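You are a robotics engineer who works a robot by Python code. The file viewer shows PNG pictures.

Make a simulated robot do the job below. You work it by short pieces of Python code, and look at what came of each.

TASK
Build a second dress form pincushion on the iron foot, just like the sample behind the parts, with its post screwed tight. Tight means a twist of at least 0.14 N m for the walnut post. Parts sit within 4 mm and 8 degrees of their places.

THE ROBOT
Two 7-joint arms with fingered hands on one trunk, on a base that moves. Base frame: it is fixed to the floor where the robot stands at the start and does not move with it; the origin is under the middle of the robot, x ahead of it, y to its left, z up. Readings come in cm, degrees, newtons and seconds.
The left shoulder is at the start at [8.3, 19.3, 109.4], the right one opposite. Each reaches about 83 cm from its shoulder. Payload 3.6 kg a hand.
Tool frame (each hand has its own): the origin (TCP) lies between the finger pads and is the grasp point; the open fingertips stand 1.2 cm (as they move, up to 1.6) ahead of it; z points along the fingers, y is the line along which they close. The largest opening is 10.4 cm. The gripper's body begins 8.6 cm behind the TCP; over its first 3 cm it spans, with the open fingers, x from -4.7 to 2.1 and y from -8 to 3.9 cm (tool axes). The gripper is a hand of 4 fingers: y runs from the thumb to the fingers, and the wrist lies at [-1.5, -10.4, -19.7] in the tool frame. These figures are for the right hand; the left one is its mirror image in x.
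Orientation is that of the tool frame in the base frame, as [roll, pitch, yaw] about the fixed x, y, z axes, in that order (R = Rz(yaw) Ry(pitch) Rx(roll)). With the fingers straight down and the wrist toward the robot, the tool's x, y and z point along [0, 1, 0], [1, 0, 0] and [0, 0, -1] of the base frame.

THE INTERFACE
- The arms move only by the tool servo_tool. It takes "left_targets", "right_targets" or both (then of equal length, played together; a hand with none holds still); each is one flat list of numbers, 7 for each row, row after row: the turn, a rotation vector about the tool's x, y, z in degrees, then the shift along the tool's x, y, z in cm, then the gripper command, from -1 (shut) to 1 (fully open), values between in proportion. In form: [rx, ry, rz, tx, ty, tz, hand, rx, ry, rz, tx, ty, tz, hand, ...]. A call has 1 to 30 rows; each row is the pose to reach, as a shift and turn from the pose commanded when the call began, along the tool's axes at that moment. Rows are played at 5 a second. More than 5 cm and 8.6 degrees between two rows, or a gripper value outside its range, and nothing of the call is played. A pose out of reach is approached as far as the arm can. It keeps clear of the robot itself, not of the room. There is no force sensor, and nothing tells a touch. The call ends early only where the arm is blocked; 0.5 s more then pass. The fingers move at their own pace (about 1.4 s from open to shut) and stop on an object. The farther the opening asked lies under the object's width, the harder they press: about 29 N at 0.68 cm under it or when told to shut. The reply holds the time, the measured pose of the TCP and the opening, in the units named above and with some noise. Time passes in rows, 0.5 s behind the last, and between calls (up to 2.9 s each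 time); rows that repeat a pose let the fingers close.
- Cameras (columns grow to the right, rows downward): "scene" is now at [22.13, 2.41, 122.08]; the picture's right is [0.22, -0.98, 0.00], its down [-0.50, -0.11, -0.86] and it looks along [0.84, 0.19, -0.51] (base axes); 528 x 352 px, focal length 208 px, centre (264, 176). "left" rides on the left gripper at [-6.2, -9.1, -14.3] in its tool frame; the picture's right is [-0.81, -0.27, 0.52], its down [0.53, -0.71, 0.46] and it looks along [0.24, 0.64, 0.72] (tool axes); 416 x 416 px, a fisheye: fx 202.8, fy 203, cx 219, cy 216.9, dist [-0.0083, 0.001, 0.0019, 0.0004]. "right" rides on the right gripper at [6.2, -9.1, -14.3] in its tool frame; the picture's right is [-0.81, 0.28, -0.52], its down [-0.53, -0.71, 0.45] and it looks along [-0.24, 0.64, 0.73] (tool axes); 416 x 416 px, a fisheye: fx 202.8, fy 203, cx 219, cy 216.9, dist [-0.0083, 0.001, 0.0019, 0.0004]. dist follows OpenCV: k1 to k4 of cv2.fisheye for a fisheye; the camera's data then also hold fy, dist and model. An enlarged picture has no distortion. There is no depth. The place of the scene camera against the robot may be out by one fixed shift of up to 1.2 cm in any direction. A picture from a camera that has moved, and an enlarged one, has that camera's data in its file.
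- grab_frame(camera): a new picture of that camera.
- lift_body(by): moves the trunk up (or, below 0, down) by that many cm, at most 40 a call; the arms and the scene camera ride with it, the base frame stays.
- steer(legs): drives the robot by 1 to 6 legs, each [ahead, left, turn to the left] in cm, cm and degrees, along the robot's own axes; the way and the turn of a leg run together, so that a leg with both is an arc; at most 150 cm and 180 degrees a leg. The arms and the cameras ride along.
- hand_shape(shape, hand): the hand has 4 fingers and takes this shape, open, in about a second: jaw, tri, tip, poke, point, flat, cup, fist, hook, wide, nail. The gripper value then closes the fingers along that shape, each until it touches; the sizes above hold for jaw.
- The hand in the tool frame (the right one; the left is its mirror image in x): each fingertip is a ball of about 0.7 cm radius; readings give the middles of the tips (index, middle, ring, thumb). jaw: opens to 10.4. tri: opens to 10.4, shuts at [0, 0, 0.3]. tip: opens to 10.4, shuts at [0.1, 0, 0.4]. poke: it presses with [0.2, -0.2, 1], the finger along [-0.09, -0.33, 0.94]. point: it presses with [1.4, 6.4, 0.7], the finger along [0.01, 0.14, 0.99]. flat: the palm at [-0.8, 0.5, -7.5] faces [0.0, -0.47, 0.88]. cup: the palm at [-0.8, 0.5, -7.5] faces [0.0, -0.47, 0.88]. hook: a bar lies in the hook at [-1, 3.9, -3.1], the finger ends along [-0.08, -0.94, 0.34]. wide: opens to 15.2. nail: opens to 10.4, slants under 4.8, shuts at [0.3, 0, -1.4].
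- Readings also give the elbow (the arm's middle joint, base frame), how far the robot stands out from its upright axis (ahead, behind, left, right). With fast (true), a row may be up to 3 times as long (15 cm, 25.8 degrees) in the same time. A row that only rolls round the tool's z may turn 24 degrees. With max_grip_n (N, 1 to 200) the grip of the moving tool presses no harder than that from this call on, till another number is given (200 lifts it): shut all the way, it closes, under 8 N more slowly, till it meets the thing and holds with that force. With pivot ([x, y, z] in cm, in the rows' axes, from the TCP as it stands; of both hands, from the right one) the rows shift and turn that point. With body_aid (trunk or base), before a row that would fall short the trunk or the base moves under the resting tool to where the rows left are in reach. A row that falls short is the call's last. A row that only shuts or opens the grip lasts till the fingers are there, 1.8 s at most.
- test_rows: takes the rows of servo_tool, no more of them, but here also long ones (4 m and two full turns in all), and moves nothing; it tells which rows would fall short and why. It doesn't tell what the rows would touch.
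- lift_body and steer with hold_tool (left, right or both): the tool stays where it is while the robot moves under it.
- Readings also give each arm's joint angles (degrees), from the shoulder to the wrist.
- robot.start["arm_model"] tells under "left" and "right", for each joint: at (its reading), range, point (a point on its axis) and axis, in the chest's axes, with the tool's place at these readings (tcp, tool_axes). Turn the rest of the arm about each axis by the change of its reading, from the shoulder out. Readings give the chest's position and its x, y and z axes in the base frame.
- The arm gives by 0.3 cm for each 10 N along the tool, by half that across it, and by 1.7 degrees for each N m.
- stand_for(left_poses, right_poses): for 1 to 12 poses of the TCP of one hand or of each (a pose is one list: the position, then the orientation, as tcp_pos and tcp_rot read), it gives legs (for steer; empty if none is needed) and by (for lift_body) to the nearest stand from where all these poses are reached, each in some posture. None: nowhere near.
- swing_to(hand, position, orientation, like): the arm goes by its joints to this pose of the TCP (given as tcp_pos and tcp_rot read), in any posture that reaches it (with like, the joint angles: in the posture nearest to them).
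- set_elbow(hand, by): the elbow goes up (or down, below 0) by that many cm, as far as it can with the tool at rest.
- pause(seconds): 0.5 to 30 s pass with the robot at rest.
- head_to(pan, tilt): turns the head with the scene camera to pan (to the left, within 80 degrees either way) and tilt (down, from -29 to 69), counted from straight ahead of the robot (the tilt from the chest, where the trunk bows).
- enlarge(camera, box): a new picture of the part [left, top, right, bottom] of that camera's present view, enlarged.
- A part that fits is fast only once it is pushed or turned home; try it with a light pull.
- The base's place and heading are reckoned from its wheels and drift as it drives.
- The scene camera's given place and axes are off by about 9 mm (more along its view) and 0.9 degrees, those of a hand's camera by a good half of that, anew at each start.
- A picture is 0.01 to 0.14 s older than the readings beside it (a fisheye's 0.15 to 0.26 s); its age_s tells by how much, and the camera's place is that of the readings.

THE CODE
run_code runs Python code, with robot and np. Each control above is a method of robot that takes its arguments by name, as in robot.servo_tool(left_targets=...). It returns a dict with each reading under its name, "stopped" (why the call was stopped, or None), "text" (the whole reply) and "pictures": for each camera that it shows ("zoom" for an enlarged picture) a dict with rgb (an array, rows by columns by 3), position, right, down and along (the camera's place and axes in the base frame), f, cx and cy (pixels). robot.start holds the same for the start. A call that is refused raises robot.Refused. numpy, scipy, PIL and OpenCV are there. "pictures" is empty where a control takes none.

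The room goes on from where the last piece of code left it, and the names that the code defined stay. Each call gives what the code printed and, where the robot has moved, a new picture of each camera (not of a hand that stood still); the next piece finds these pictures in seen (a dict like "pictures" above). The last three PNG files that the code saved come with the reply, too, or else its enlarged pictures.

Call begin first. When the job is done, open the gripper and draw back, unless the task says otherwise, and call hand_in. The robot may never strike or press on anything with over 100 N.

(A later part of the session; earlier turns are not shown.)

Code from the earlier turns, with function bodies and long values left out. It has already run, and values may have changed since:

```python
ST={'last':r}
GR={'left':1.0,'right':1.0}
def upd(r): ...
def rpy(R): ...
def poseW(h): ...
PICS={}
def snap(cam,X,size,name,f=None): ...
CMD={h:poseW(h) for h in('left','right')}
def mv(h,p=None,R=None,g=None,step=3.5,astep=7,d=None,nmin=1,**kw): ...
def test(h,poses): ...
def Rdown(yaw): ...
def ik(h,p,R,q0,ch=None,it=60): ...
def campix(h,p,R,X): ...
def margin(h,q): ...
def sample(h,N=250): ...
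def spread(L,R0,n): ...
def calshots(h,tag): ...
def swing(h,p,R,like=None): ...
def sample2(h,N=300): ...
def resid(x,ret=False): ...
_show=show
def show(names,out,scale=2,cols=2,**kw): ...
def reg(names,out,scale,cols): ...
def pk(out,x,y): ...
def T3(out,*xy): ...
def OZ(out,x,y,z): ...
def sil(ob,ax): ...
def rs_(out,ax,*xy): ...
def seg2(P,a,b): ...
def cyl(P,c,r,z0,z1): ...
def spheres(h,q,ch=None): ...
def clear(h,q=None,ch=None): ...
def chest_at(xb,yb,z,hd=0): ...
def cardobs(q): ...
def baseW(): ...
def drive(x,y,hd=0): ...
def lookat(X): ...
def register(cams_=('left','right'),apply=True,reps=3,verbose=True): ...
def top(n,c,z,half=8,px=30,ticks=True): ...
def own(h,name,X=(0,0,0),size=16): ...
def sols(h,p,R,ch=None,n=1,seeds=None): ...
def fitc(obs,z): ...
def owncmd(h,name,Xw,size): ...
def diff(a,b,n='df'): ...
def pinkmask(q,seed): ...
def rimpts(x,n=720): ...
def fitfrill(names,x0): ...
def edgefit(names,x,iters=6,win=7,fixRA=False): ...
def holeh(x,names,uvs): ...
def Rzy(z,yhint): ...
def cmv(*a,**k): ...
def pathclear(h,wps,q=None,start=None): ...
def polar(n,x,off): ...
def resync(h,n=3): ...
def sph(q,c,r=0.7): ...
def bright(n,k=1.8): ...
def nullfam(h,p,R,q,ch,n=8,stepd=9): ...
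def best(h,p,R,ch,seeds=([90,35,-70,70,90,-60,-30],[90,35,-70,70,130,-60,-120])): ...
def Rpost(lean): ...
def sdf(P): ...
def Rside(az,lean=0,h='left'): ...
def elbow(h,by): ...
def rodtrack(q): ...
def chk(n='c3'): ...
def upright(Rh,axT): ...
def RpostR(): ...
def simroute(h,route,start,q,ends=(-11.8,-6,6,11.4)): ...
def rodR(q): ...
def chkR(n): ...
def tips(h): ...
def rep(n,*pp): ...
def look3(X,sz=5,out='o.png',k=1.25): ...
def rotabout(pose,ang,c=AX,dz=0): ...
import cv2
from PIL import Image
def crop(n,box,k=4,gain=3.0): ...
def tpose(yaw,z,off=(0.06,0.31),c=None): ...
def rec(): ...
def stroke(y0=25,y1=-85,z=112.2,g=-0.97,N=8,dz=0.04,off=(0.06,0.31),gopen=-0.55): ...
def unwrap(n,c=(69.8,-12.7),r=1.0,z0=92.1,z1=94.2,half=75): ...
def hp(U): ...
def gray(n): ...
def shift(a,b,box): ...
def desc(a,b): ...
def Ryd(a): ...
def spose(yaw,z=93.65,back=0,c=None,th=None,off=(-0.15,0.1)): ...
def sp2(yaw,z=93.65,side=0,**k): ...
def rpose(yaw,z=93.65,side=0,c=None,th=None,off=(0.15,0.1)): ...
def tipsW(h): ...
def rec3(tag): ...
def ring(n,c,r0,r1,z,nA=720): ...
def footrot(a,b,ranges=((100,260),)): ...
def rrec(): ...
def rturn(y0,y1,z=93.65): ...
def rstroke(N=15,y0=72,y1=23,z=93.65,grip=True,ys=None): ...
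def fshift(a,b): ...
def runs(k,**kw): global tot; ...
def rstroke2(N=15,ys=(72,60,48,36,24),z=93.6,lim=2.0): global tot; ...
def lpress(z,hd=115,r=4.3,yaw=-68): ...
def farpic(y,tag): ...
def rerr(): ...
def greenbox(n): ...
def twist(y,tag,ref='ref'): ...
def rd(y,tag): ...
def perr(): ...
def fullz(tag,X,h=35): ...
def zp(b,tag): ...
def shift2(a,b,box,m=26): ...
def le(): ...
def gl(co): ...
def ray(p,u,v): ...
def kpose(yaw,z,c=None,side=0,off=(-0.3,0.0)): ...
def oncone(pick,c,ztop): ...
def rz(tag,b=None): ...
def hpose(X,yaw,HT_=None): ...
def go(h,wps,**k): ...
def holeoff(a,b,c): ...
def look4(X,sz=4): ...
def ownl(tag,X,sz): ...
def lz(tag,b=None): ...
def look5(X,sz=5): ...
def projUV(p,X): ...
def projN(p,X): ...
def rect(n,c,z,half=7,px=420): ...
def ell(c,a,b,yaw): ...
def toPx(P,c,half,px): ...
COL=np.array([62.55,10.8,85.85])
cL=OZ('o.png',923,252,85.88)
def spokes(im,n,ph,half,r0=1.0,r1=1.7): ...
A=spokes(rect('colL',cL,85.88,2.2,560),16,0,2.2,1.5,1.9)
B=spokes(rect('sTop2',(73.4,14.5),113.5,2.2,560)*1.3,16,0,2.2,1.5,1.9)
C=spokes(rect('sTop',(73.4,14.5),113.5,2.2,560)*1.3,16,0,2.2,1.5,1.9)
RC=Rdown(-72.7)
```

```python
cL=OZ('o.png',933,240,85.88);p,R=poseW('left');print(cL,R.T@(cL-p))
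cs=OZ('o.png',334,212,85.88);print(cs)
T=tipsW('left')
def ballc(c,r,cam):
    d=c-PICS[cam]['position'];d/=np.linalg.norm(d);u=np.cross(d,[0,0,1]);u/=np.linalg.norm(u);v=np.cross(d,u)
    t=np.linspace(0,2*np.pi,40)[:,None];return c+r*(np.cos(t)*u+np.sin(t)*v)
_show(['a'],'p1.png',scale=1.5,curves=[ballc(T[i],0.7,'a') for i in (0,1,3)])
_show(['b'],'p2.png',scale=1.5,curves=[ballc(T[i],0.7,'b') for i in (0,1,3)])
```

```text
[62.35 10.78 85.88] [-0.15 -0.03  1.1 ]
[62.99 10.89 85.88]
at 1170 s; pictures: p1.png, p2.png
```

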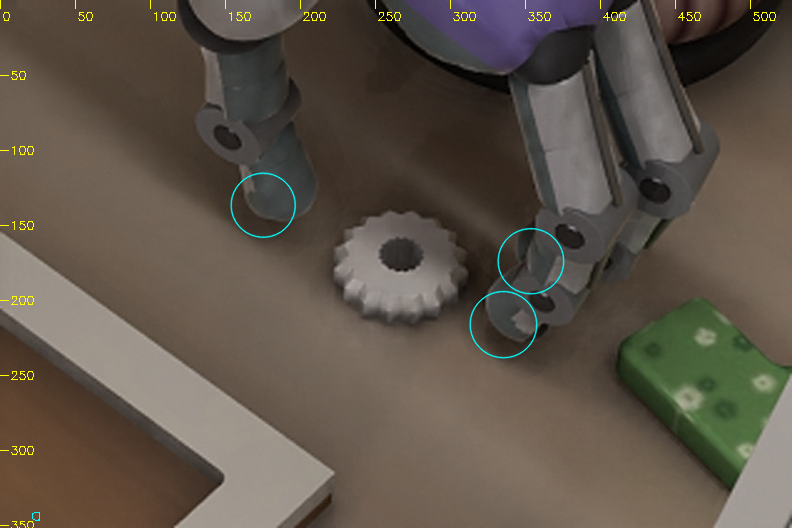

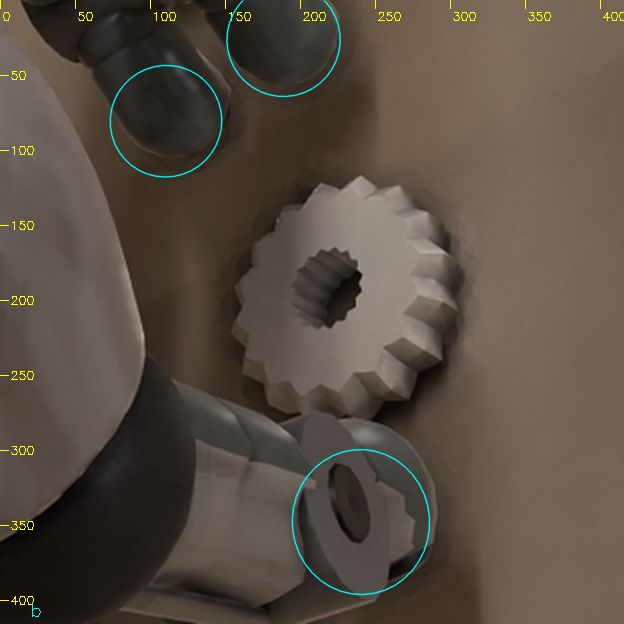

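```python
mv('left',(62.47,10.85,86.1),step=0.3)
upd(robot.pause(seconds=0.5));lz('c0')
mv('left',g=-1,nmin=10,max_grip_n=5)
upd(robot.pause(seconds=0.5));tips('left');lz('c1')
X=np.array([62.55,10.85,85.88])
snap('scene',X,7,'a')
show(['c0','c1','a'],'o.png',1.25,3)
```

```text
left at [62.52 10.85 86.34] [179.9    0.1   17.16] err [ 0.05 -0.    0.24] [-0.13  0.07 -0.14] w 4.42 q [73.5, 59.7, -88.4, 72.2, 125.2, -49.6, -83.3]
left at [62.53 10.84 86.38] [179.9    0.1   17.16] err [ 0.06 -0.01  0.28] [-0.13  0.07 -0.14] w 2.05 q [73.6, 59.7, -88.4, 72.2, 125.1, -49.6, -83.2]
left tips [[-0.93, 1.54, 0.36], [0.78, 1.58, 0.42], [0.03, -2.03, 0.33]] w 2.05 circ [-0.04 -0.13] 1.9
at 1175 s; pictures: scene, left, o.png
```

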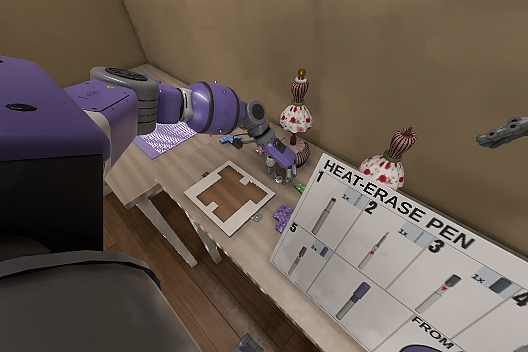

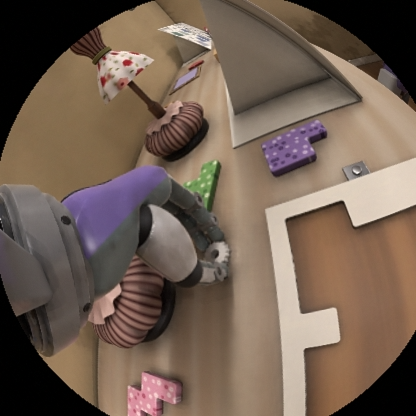

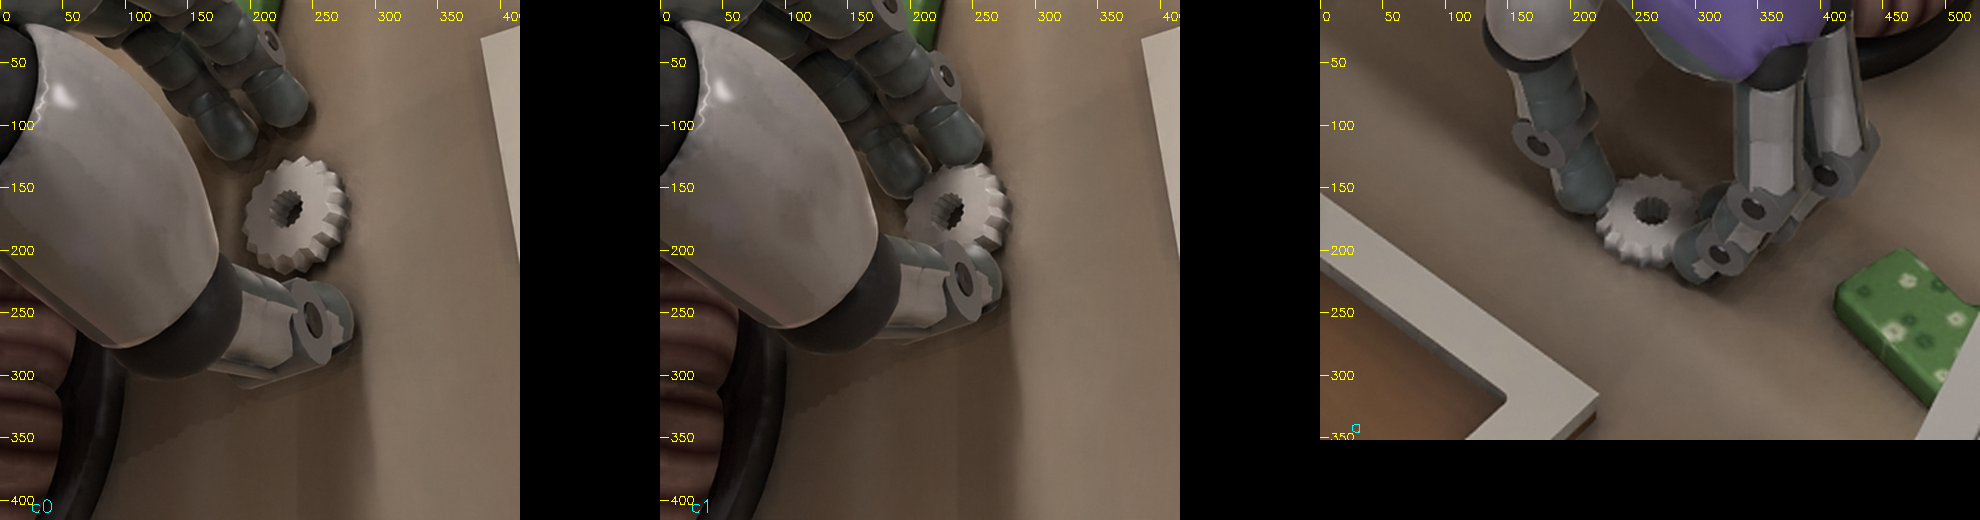

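```python
mv('left',d=(0,0,1.4),step=0.4)
upd(robot.pause(seconds=0.6));tips('left');lz('c2')
upd(robot.pause(seconds=3));tips('left');lz('c3')
X=np.array([62.55,10.85,87])
snap('scene',X,7,'a');snap('right',X,6,'c')
show(['c1','c2','c3','a','c'],'o.png',1.25,3)
```

```text
left at [62.38 10.85 87.56] [179.9    0.1   17.16] err [-0.09 -0.    0.06] [-0.13  0.07 -0.14] w 2.07 q [74.8, 61.1, -88.2, 74.5, 124.0, -50.3, -81.1]
left tips [[-0.93, 1.54, 0.36], [0.78, 1.58, 0.42], [0.03, -2.03, 0.33]] w 2.07 circ [-0.04 -0.13] 1.9
left tips [[-0.93, 1.54, 0.36], [0.78, 1.58, 0.42], [0.03, -2.03, 0.33]] w 2.07 circ [-0.04 -0.13] 1.9
at 1180 s; pictures: scene, left, o.png
```

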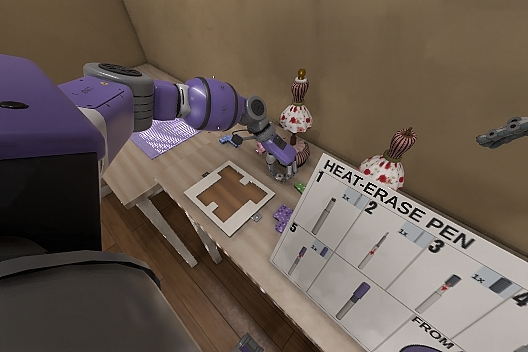

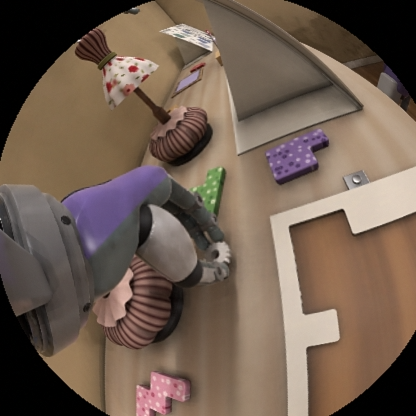

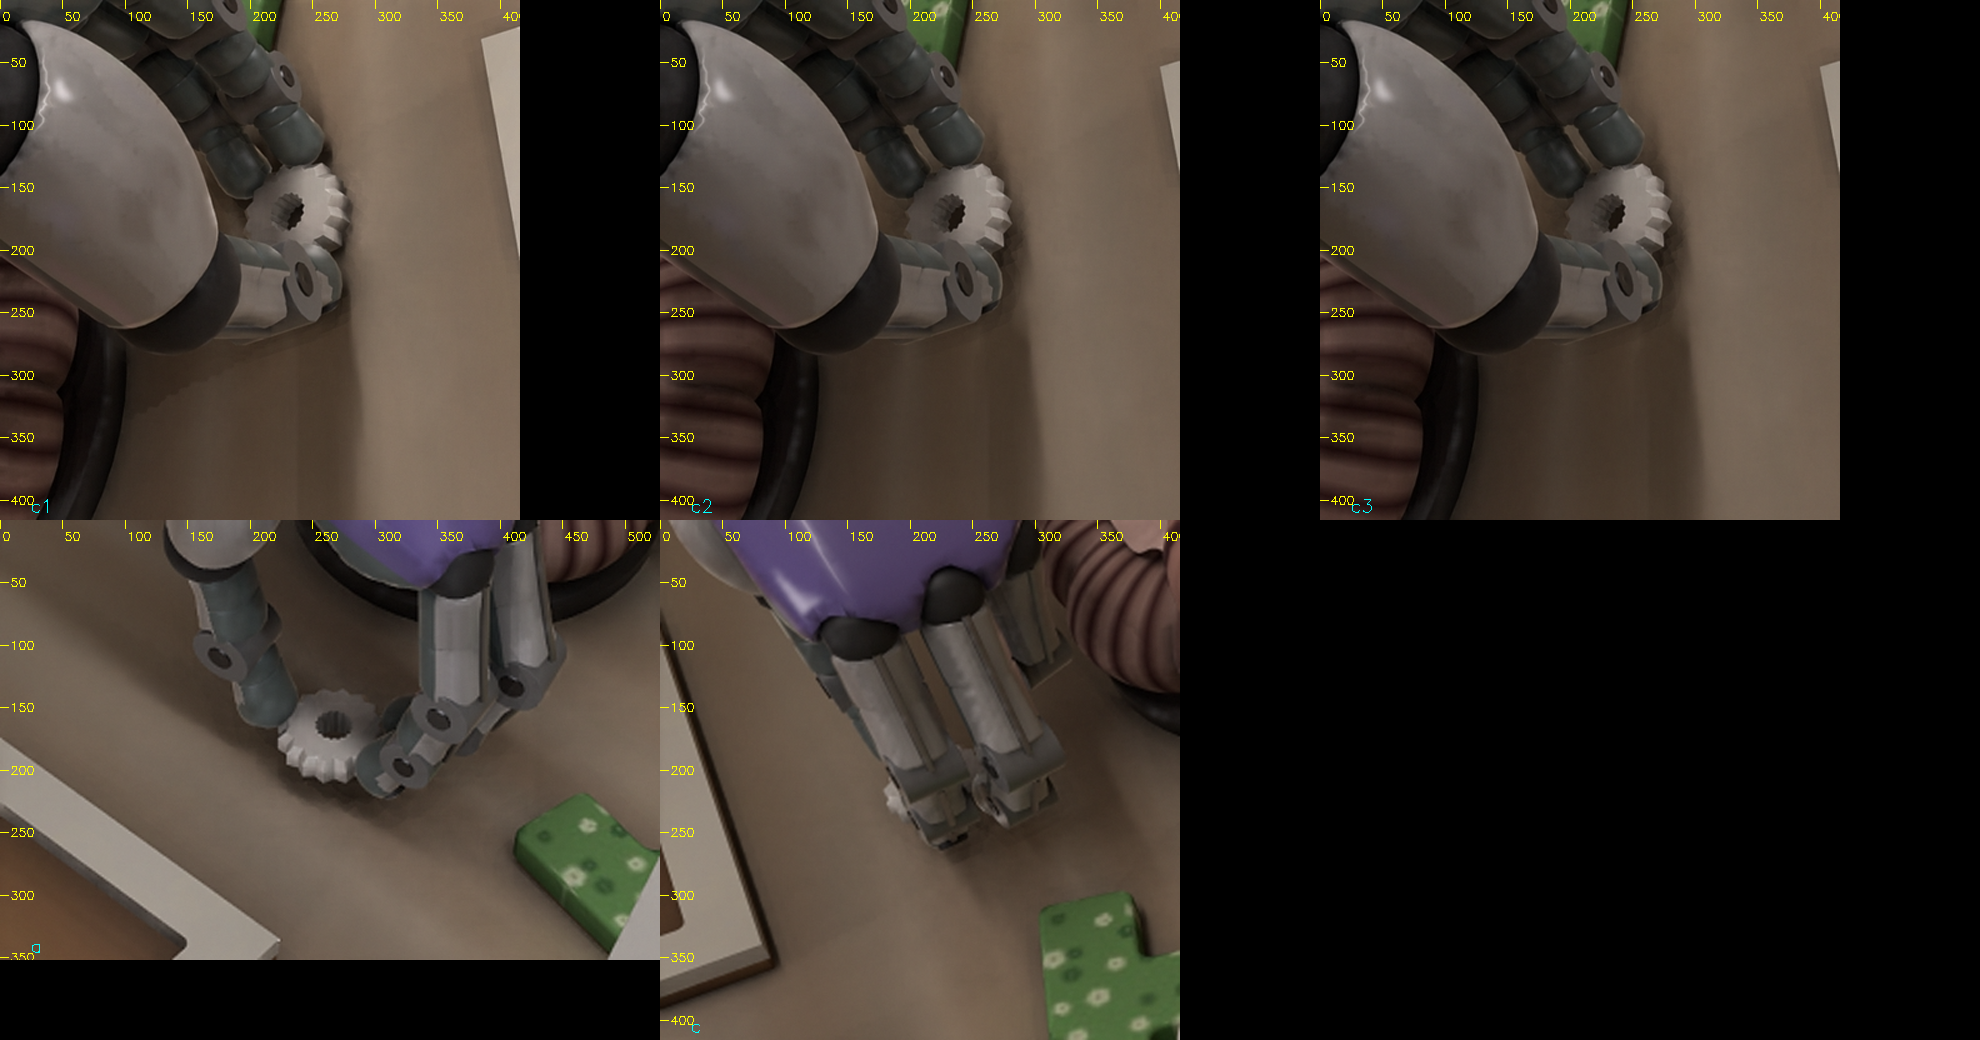

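```python
p0=CMD['left'][0].copy()
for d in ((-1.5,0,0.3),(0,0,0),(-1.5,0,0.3),(0,0,0)):
    mv('left',p0+d,step=1.5,quiet=True)
upd(robot.pause(seconds=2));tips('left');lz('c4')
def shift(a,b,box):
    f=lambda n:cv2.cvtColor(np.ascontiguousarray(PICS[n]['rgb']).astype('uint8'),cv2.COLOR_RGB2GRAY).astype(np.float32)
    A,B=f(a),f(b);x0,y0,x1,y1=box
    r=cv2.matchTemplate(cv2.resize(B[y0-8:y1+8,x0-8:x1+8],None,fx=4,fy=4,interpolation=cv2.INTER_CUBIC),cv2.resize(A[y0:y1,x0:x1],None,fx=4,fy=4,interpolation=cv2.INTER_CUBIC),cv2.TM_CCOEFF_NORMED)
    _,m,_,l=cv2.minMaxLoc(r);return (l[0]/4-8,l[1]/4-8,round(m,3))
bx=(212,145,278,190)
print([shift('c1',n,bx) for n in('c2','c3','c4')])
p,R=poseW('left');X=p+R@np.array([-0.15,-0.1,0.55])
snap('left',X,5,'b')
Image.fromarray(spokes(rect('b',X,X[2],2.2,560)*1.3,16,0,2.2,1.5,1.9)).save('p.png');print(X)
```

```text
left tips [[-0.95, 1.39, 0.41], [0.78, 1.58, 0.42], [0.01, -2.0, 0.34]] w 2.05 circ [ 0.09 -0.15] 1.86
[(1.25, 1.0, 0.973), (1.25, 1.0, 0.973), (0.25, 1.25, 0.967)]
[62.3  10.93 87.06]
at 1185 s; pictures: scene, p.png
```

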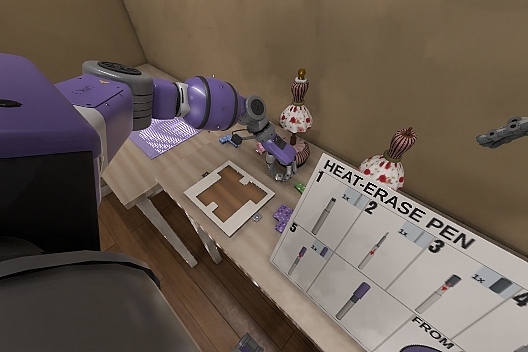

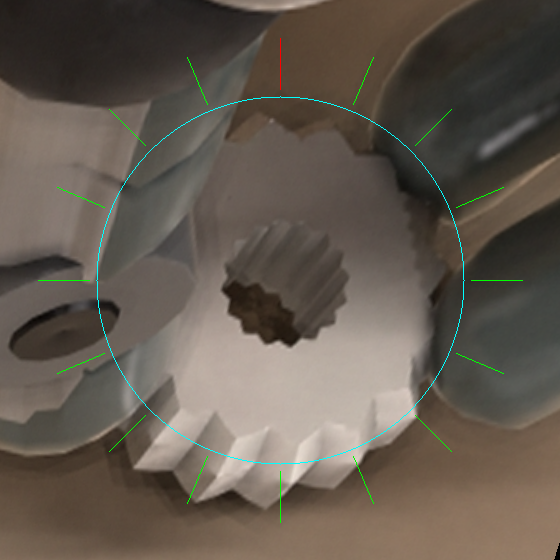

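```python
for k in range(3):
    for d in ((-2.5,0,0.6),(0,0,0),(-2.5,1,0.6),(0,0,0)):
        mv('left',p0+d,step=2.0,quiet=True)
    upd(robot.pause(seconds=2));tips('left');lz('c%d'%(5+k))
print([shift('c1',n,bx) for n in('c4','c5','c6','c7')])
X=poseW('left')[0]+[0.3,0,-0.6]
snap('scene',X,5,'a');snap('left',X,5,'b')
show(['a','b'],'o.png',1.6,2)
```

```text
left tips [[-0.9, 1.57, 0.4], [0.78, 1.58, 0.42], [-0.14, -1.89, 0.36]] w 1.96 circ [-0.05 -0.06] 1.84
left tips [[-0.82, 0.28, 0.44], [0.9, 0.26, 0.3], [0.03, -0.5, 0.27]] w 0.02 circ [0.04 0.37] 0.87
left tips [[-0.82, 0.28, 0.44], [0.9, 0.26, 0.3], [0.03, -0.5, 0.27]] w 0.02 circ [0.04 0.37] 0.87
[(0.25, 1.25, 0.967), (3.5, -1.0, 0.961), (8.0, -8.0, 0.085), (8.0, -8.0, 0.072)]
at 1202 s; pictures: scene, left, o.png
```

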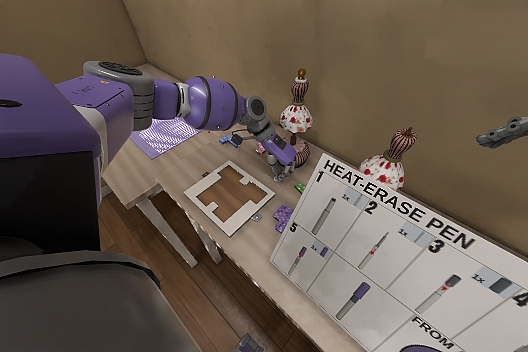

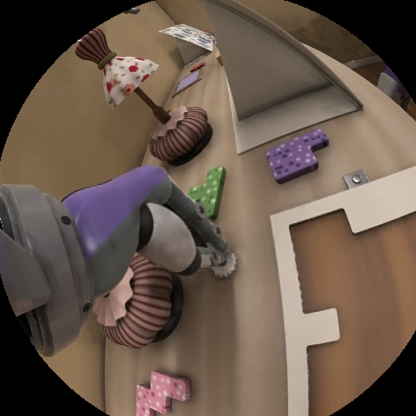

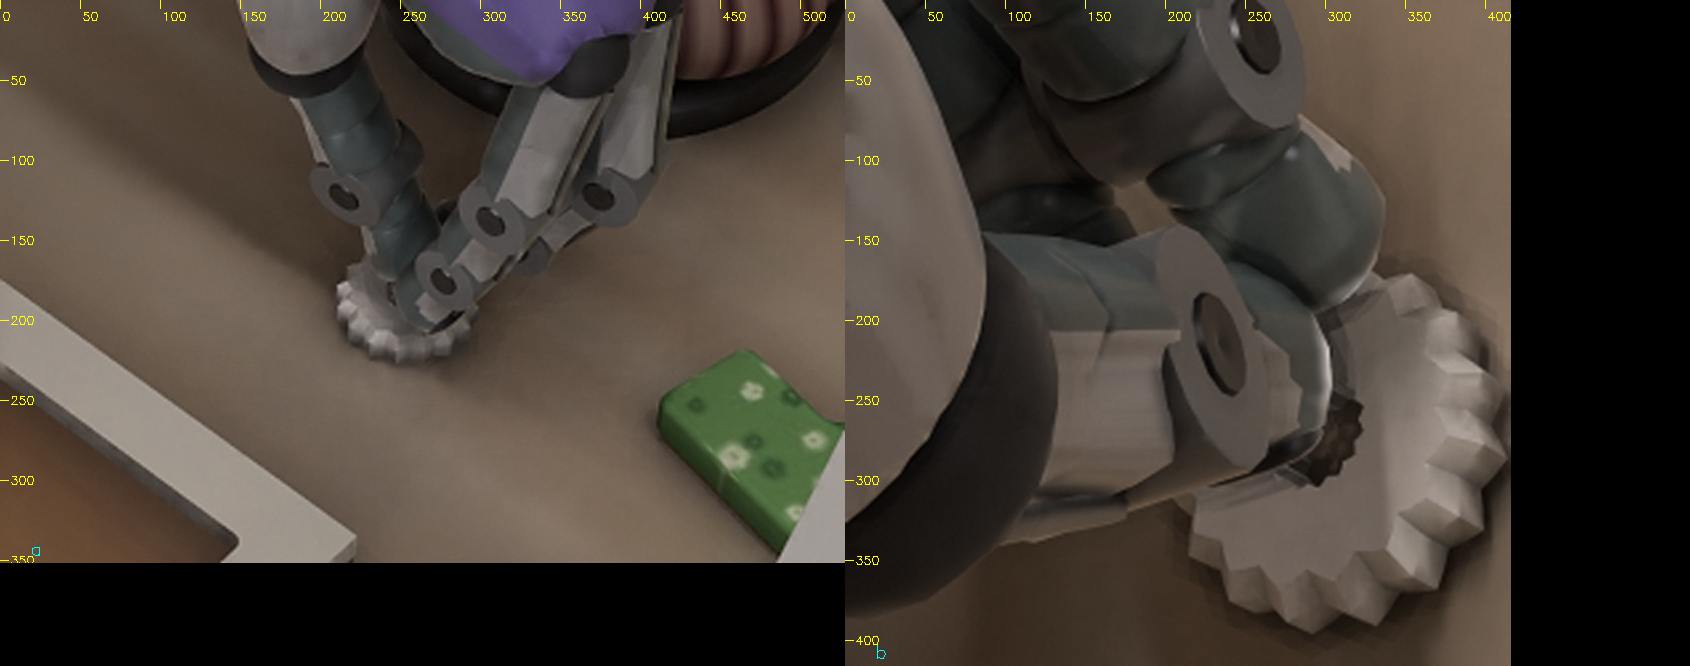

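```python
cmv('left',(61.8,10.6,92),RC,step=1.5,minc=1.2)
upd(robot.hand_shape(shape='nail',hand='left'));GR['left']=1
for g in (1,0.0,-0.25,-0.45,-0.6):
    mv('left',g=g,nmin=3,quiet=True);upd(robot.pause(seconds=0.5))
    r=ST['last'];print(g,r['left_gripper_width'],[k for k in r if 'tip' in k], r['left_fingertips'] if 'left_fingertips' in r else '');tips('left')
    if g in(-0.25,-0.6):
        X=poseW('left')[0]+[0,0,1]
        snap('scene',X,9,'s%d'%int(-g*100));snap('left',X,8,'l%d'%int(-g*100))
show(['s25','l25','s60','l60'],'o.png',1.25,2)
```

```text
left at [61.74 10.65 92.17] [180.     0.1   17.26] err [-0.06  0.05  0.17] [-0.03  0.1  -0.04] w 0.02 q [79.9, 66.0, -88.6, 82.7, 121.3, -52.2, -74.4] clear (2.8, 'hand', 'sample')
1 9.91 ['left_fingertips', 'right_fingertips'] [[-0.03, 5.8, 0.21], [0.8, -0.49, -4.72], [2.54, -0.78, -5.62], [0.0, -5.95, 0.17]]
left tips [[-0.03, 5.8, 0.21], [0.8, -0.49, -4.72], [0.0, -5.95, 0.17]] w 9.91 circ [-20.7   -0.13] 21.51
0.0 5.28 ['left_fingertips', 'right_fingertips'] [[-0.2, 3.1, -0.97], [0.91, -0.46, -4.82], [2.55, -0.66, -5.68], [0.1, -3.18, -1.08]]
left tips [[-0.2, 3.1, -0.97], [0.91, -0.46, -4.82], [0.1, -3.18, -1.08]] w 5.28 circ [-4.72 -0.26] 5.64
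-0.25 4.02 ['left_fingertips', 'right_fingertips'] [[-0.23, 2.71, -1.4], [0.96, -0.39, -4.66], [2.46, -0.68, -5.45], [-0.19, -2.74, -1.6]]
left tips [[-0.23, 2.71, -1.4], [0.96, -0.39, -4.66], [-0.19, -2.74, -1.6]] w 4.02 circ [-2.74 -0.03] 3.72
-0.45 2.91 ['left_fingertips', 'right_fingertips'] [[-0.2, 2.15, -1.44], [0.96, -0.39, -4.66], [2.46, -0.68, -5.45], [-0.19, -2.2, -1.54]]
left tips [[-0.2, 2.15, -1.44], [0.96, -0.39, -4.66], [-0.19, -2.2, -1.54]] w 2.91 circ [-1.61 -0.03] 2.59
-0.6 2.08 ['left_fingertips', 'right_fingertips'] [[-0.23, 1.76, -1.3], [0.96, -0.39, -4.66], [2.46, -0.68, -5.45], [-0.16, -1.8, -1.5]]
left tips [[-0.23, 1.76, -1.3], [0.96, -0.39, -4.66], [-0.16, -1.8, -1.5]] w 2.08 circ [-0.94 -0.03] 1.93
at 1213 s; pictures: scene, left, o.png
```

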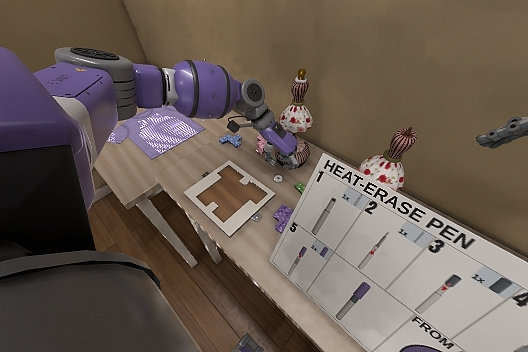

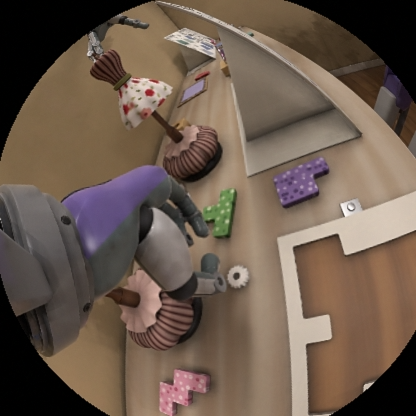

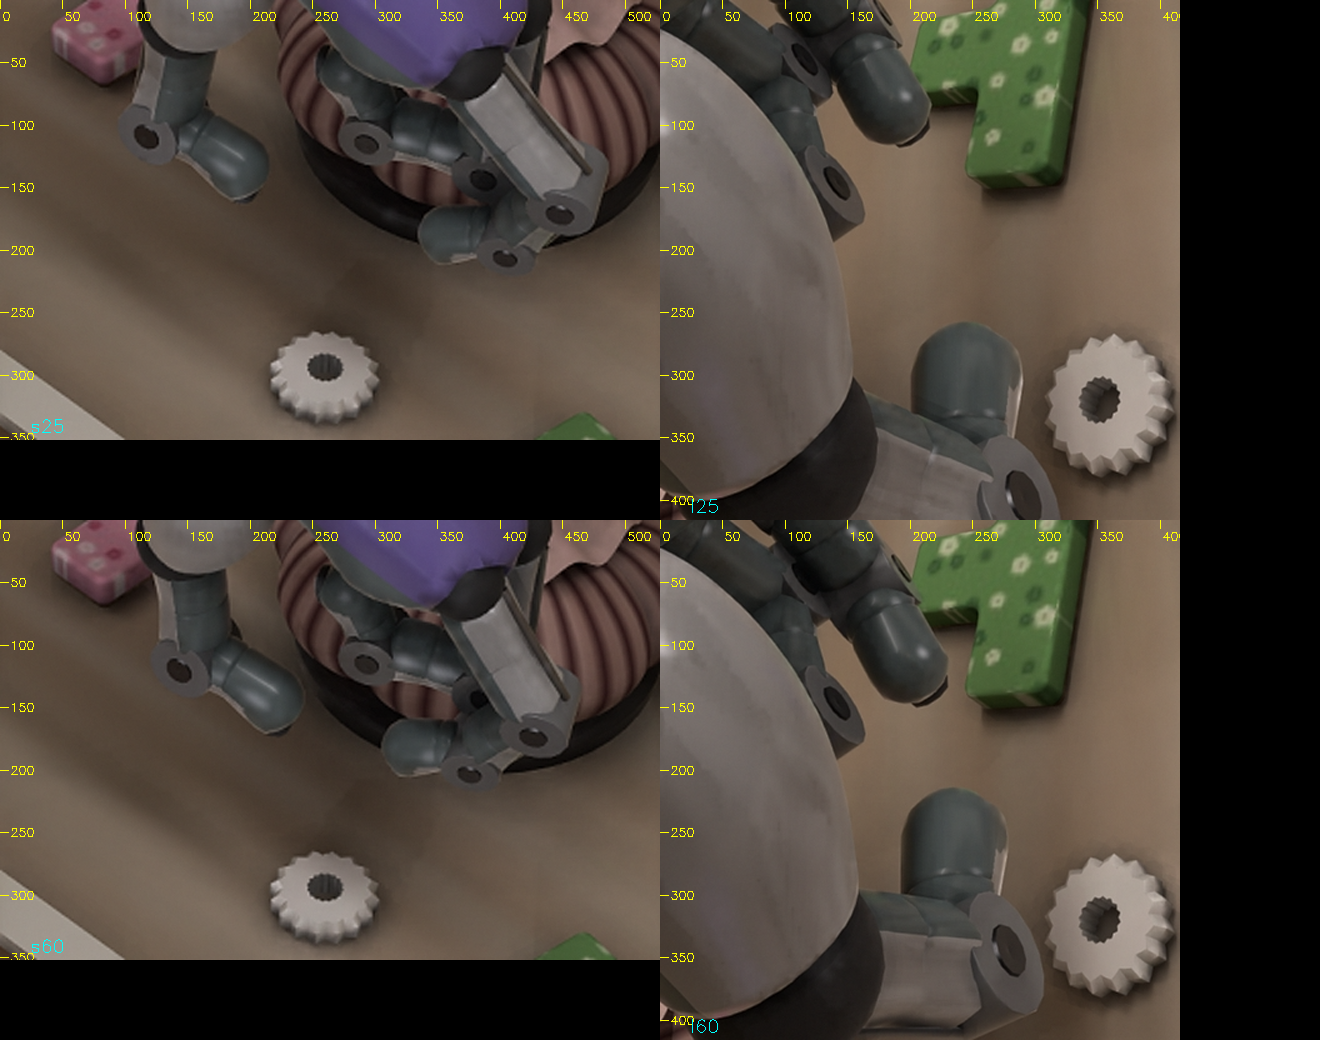

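```python
cL=OZ('o.png',1099,920,85.88);print('collar left cam',cL,'scene',OZ('o.png',325,887,85.88))
print('green',OZ('o.png',966,675,86.0),OZ('o.png',1050,682,86.0),OZ('o.png',1080,530,86.0),OZ('o.png',912,585,86.0))
snap('left',cL,4,'b')
Image.fromarray(spokes(rect('b',cL,85.88,2.2,660)*1.2,16,0,2.2,1.5,1.9)).save('p.png')
q0=np.array(ST['last']['left_joint angles'])
for yaw in (-40,-50,-60,-70,-80):
    q,e=ik('left',np.array([cL[0]+0.2,cL[1],84.4]),Rdown(yaw),q0,it=60);print(yaw,clear('left',q),margin('left',q))
```

```text
collar left cam [62.33 11.39 85.88] scene [63.   11.41 85.88]
green [65.55  4.59 86.  ] [63.13  5.52 86.  ] [62.02  1.39 86.  ] [67.34  1.18 86.  ]
-40 (0.1, 'hand', 'sample') 46.50070827310414
-50 (0.3, 'hand', 'sample') 46.68359421877946
-60 (0.6, 'hand', 'sample') 40.65365152557831
-70 (1.0, 'hand', 'sample') 37.68589387547941
-80 (1.4, 'hand', 'sample') 36.521840523668786
at 1213 s; pictures: p.png
```

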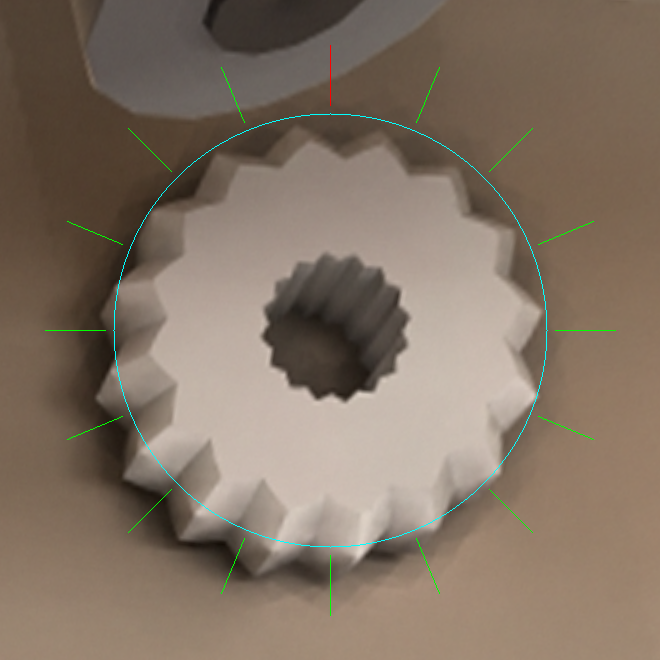

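```python
RC=Rdown(-72)
mv('left',g=-0.22,nmin=2,quiet=True)
cmv('left',(62.62,11.5,88),RC,step=1.5,minc=0.8)
cmv('left',(62.62,11.5,85.1),RC,step=0.7,minc=0.8)
upd(robot.pause(seconds=0.5));print(tipsW('left'))
X=np.array([62.45,11.43,85.88])
snap('scene',X+[0.5,0,0.5],8,'a');snap('left',X,6,'b');snap('right',X,8,'c')
T=tipsW('left')
show(['a','b','c'],'o.png',1.25,3,marks=[T[0],T[3],(T[0]+T[3])/2])
```

```text
left at [62.77 11.66 88.02] [179.8    0.2   17.76] err [0.15 0.16 0.02] [-0.25  0.13 -0.24] w 4.04 q [74.7, 61.6, -87.1, 73.8, 124.1, -51.4, -81.3] clear (2.0, 'hand', 'sample')
left at [62.6  11.59 85.17] [179.9    0.1   17.86] err [-0.02  0.09  0.07] [-0.13  0.06 -0.14] w 4.04 q [72.5, 58.7, -88.6, 69.3, 126.9, -49.5, -85.7] clear (1.0, 'hand', 'sample')
[array([63.33,  9.  , 86.55]), array([63.37, 12.27, 89.82]), array([64.71, 13.  , 90.61]), array([61.63, 14.23, 86.7 ])]
at 1217 s; pictures: scene, left, o.png
```

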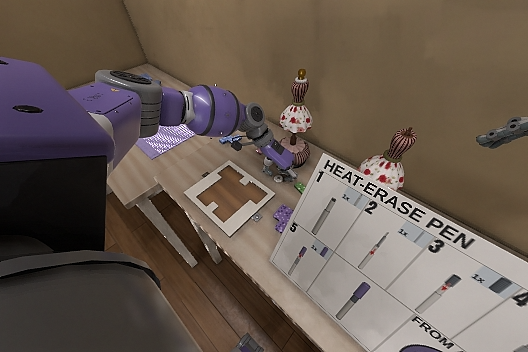

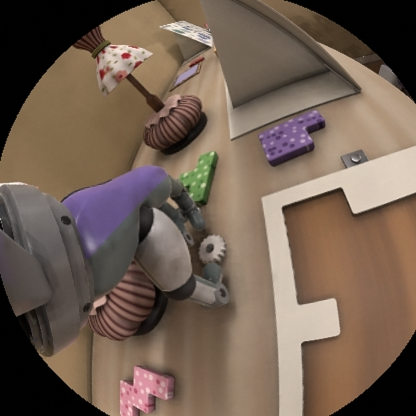

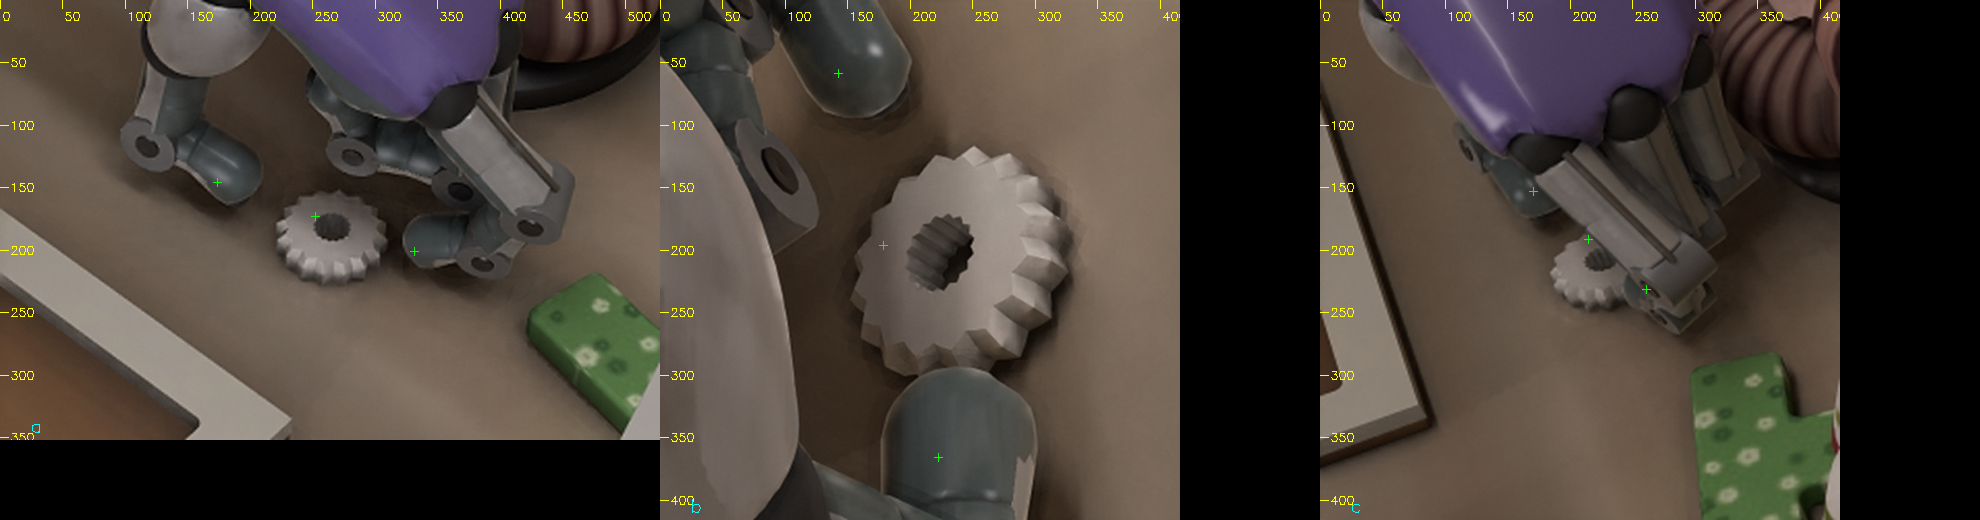

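```python
for z in (84.7,84.45,84.25):
    mv('left',(62.6,11.42,z),step=0.3);upd(robot.pause(seconds=0.5));print(np.mean([poseW('left')[0]],0),tipsW('left')[0],tipsW('left')[3])
snap('scene',X+[0.5,0,0.5],8,'a');snap('left',X,6,'b');snap('right',X,8,'c')
T=tipsW('left')
show(['a','b','c'],'o.png',1.25,3,marks=[T[0],T[3],(T[0]+T[3])/2])
```

```text
left at [62.57 11.46 84.73] [179.9    0.1   17.86] err [-0.03  0.04  0.03] [-0.13  0.06 -0.14] w 4.04 q [71.9, 58.4, -88.4, 68.9, 127.0, -49.2, -86.2]
[62.57 11.47 84.73] [63.33  8.87 86.12] [61.62 14.1  86.27]
left at [62.54 11.49 84.58] [179.9    0.    17.76] err [-0.06  0.07  0.13] [-0.1  -0.03 -0.24] w 4.04 q [71.7, 58.1, -88.3, 68.3, 127.1, -49.2, -86.5]
[62.54 11.49 84.58] [63.3   8.89 85.98] [61.6  14.12 86.11]
left at [62.61 11.55 84.33] [179.8    0.1   17.86] err [0.01 0.13 0.08] [-0.22  0.03 -0.14] w 4.04 q [71.5, 58.0, -88.2, 68.1, 127.1, -49.2, -86.7]
[62.61 11.55 84.32] [63.36  8.95 85.72] [61.67 14.19 85.85]
at 1221 s; pictures: scene, left, o.png
```

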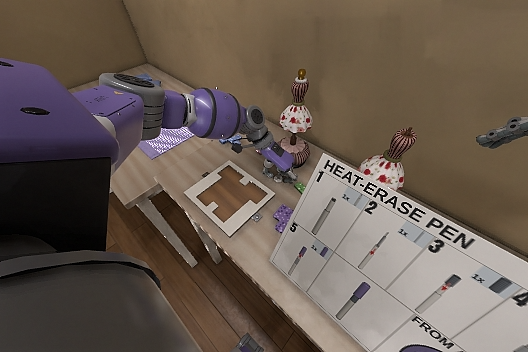

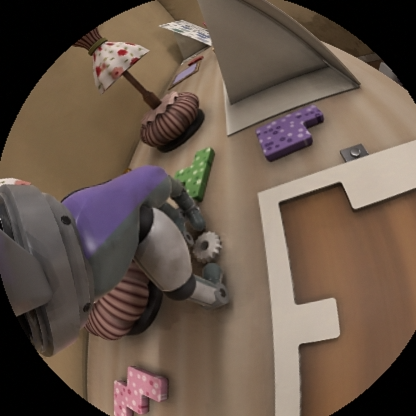

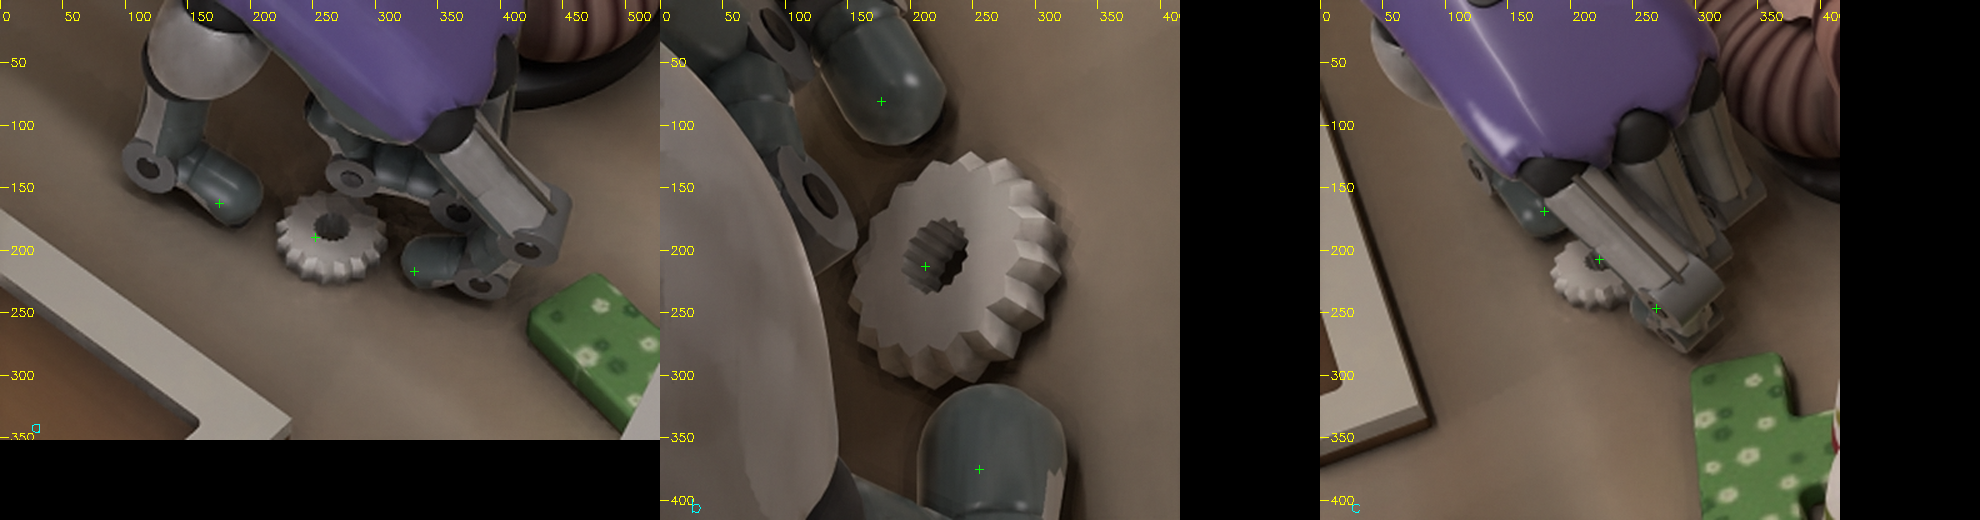

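```python
def zavg(h,n=4):
    ps=[]
    for i in range(n):
        upd(robot.grab_frame(camera=h));ps.append(poseW(h)[0])
    return np.mean(ps,0)
for z in (84.1,83.95,83.8):
    mv('left',(62.6,11.42,z),step=0.3,quiet=True);upd(robot.pause(seconds=0.5))
    pz=zavg('left');print(z,pz,pz[2]-z,ST['last']['left_fingertips'],ST['last']['left_joint angles'],rpy(poseW('left')[1]))
    if pz[2]-z>0.3:break
snap('scene',X+[0.5,0,0.5],8,'a');snap('left',X,6,'b');snap('right',X,8,'c')
T=tipsW('left')
show(['a','b','c'],'o.png',1.25,3,marks=[T[0],T[3],(T[0]+T[3])/2])
```

```text
84.1 [62.56 11.44 84.39] 0.2899999999999352 [[-0.25, 2.65, -1.33], [0.96, -0.39, -4.66], [2.46, -0.68, -5.45], [-0.09, -2.79, -1.54]] [71.3, 57.8, -88.1, 67.8, 127.3, -49.2, -87.0] [179.7    0.1   17.86]
83.95 [62.56 11.43 84.35] 0.3999999999999204 [[-0.09, 2.64, -1.38], [0.96, -0.39, -4.66], [2.46, -0.68, -5.45], [-0.09, -2.79, -1.54]] [71.1, 57.7, -87.9, 67.6, 127.5, -49.3, -87.2] [179.7    0.1   17.86]
at 1223 s; pictures: scene, o.png
```

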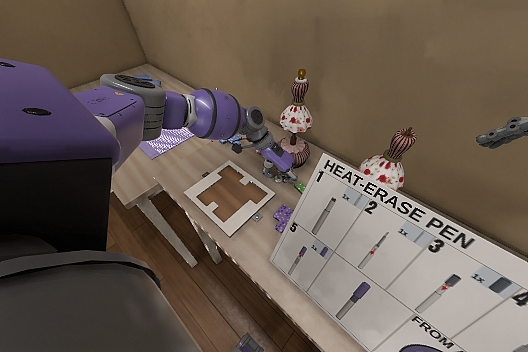

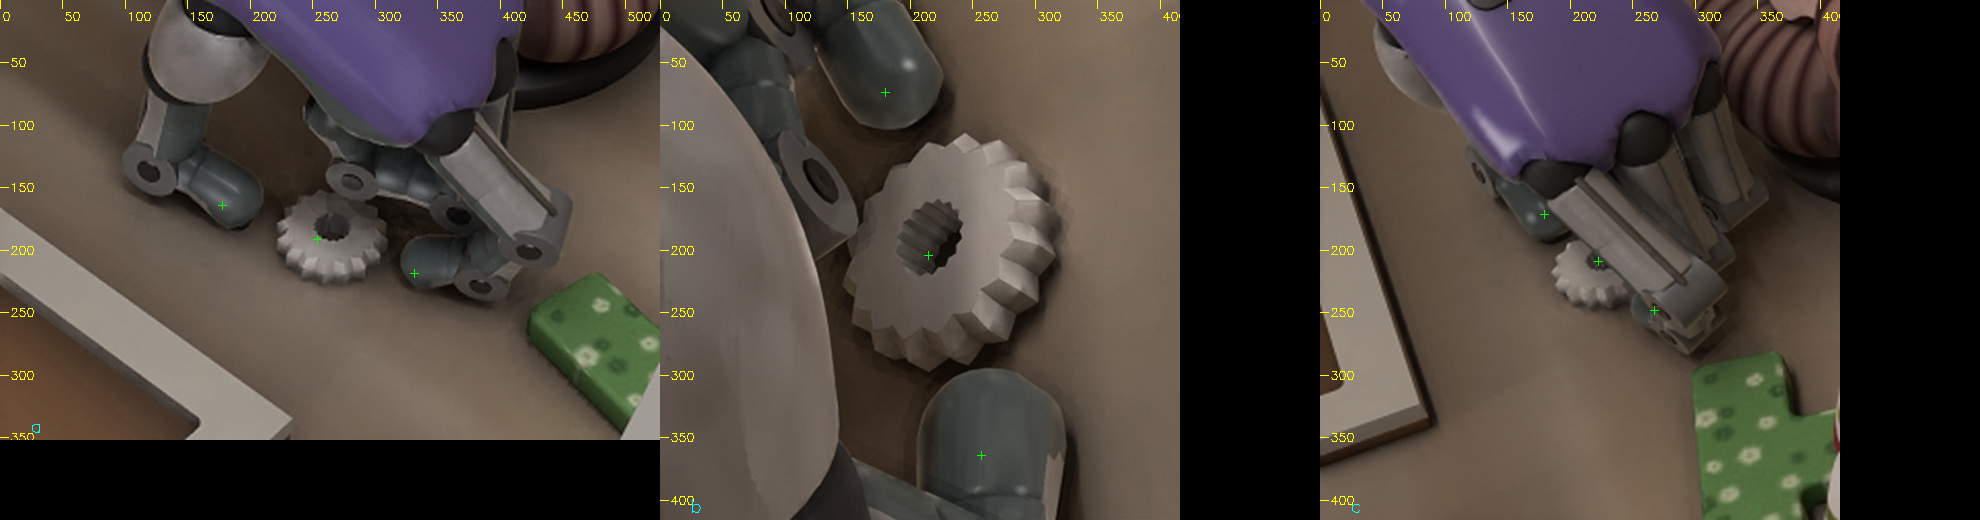

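```python
mv('left',(62.6,11.42,84.17),step=0.3,quiet=True)
mv('left',g=-1,nmin=10,max_grip_n=5)
upd(robot.pause(seconds=0.5));print(ST['last']['left_fingertips']);lz('n0')
snap('scene',X+[0.5,0,0.5],8,'a');snap('left',X,6,'b');snap('right',X,8,'c')
show(['a','b','c'],'o.png',1.25,3)
```

```text
left at [62.57 11.61 84.26] [179.9    0.1   17.86] err [-0.03  0.19  0.09] [-0.13  0.06 -0.14] w 2.16 q [71.3, 57.9, -88.1, 68.0, 127.1, -49.2, -86.8]
[[-0.35, 1.65, -1.24], [0.88, -0.33, -5.69], [2.54, -0.52, -6.43], [-0.23, -2.06, -1.53]]
at 1227 s; pictures: scene, left, o.png
```

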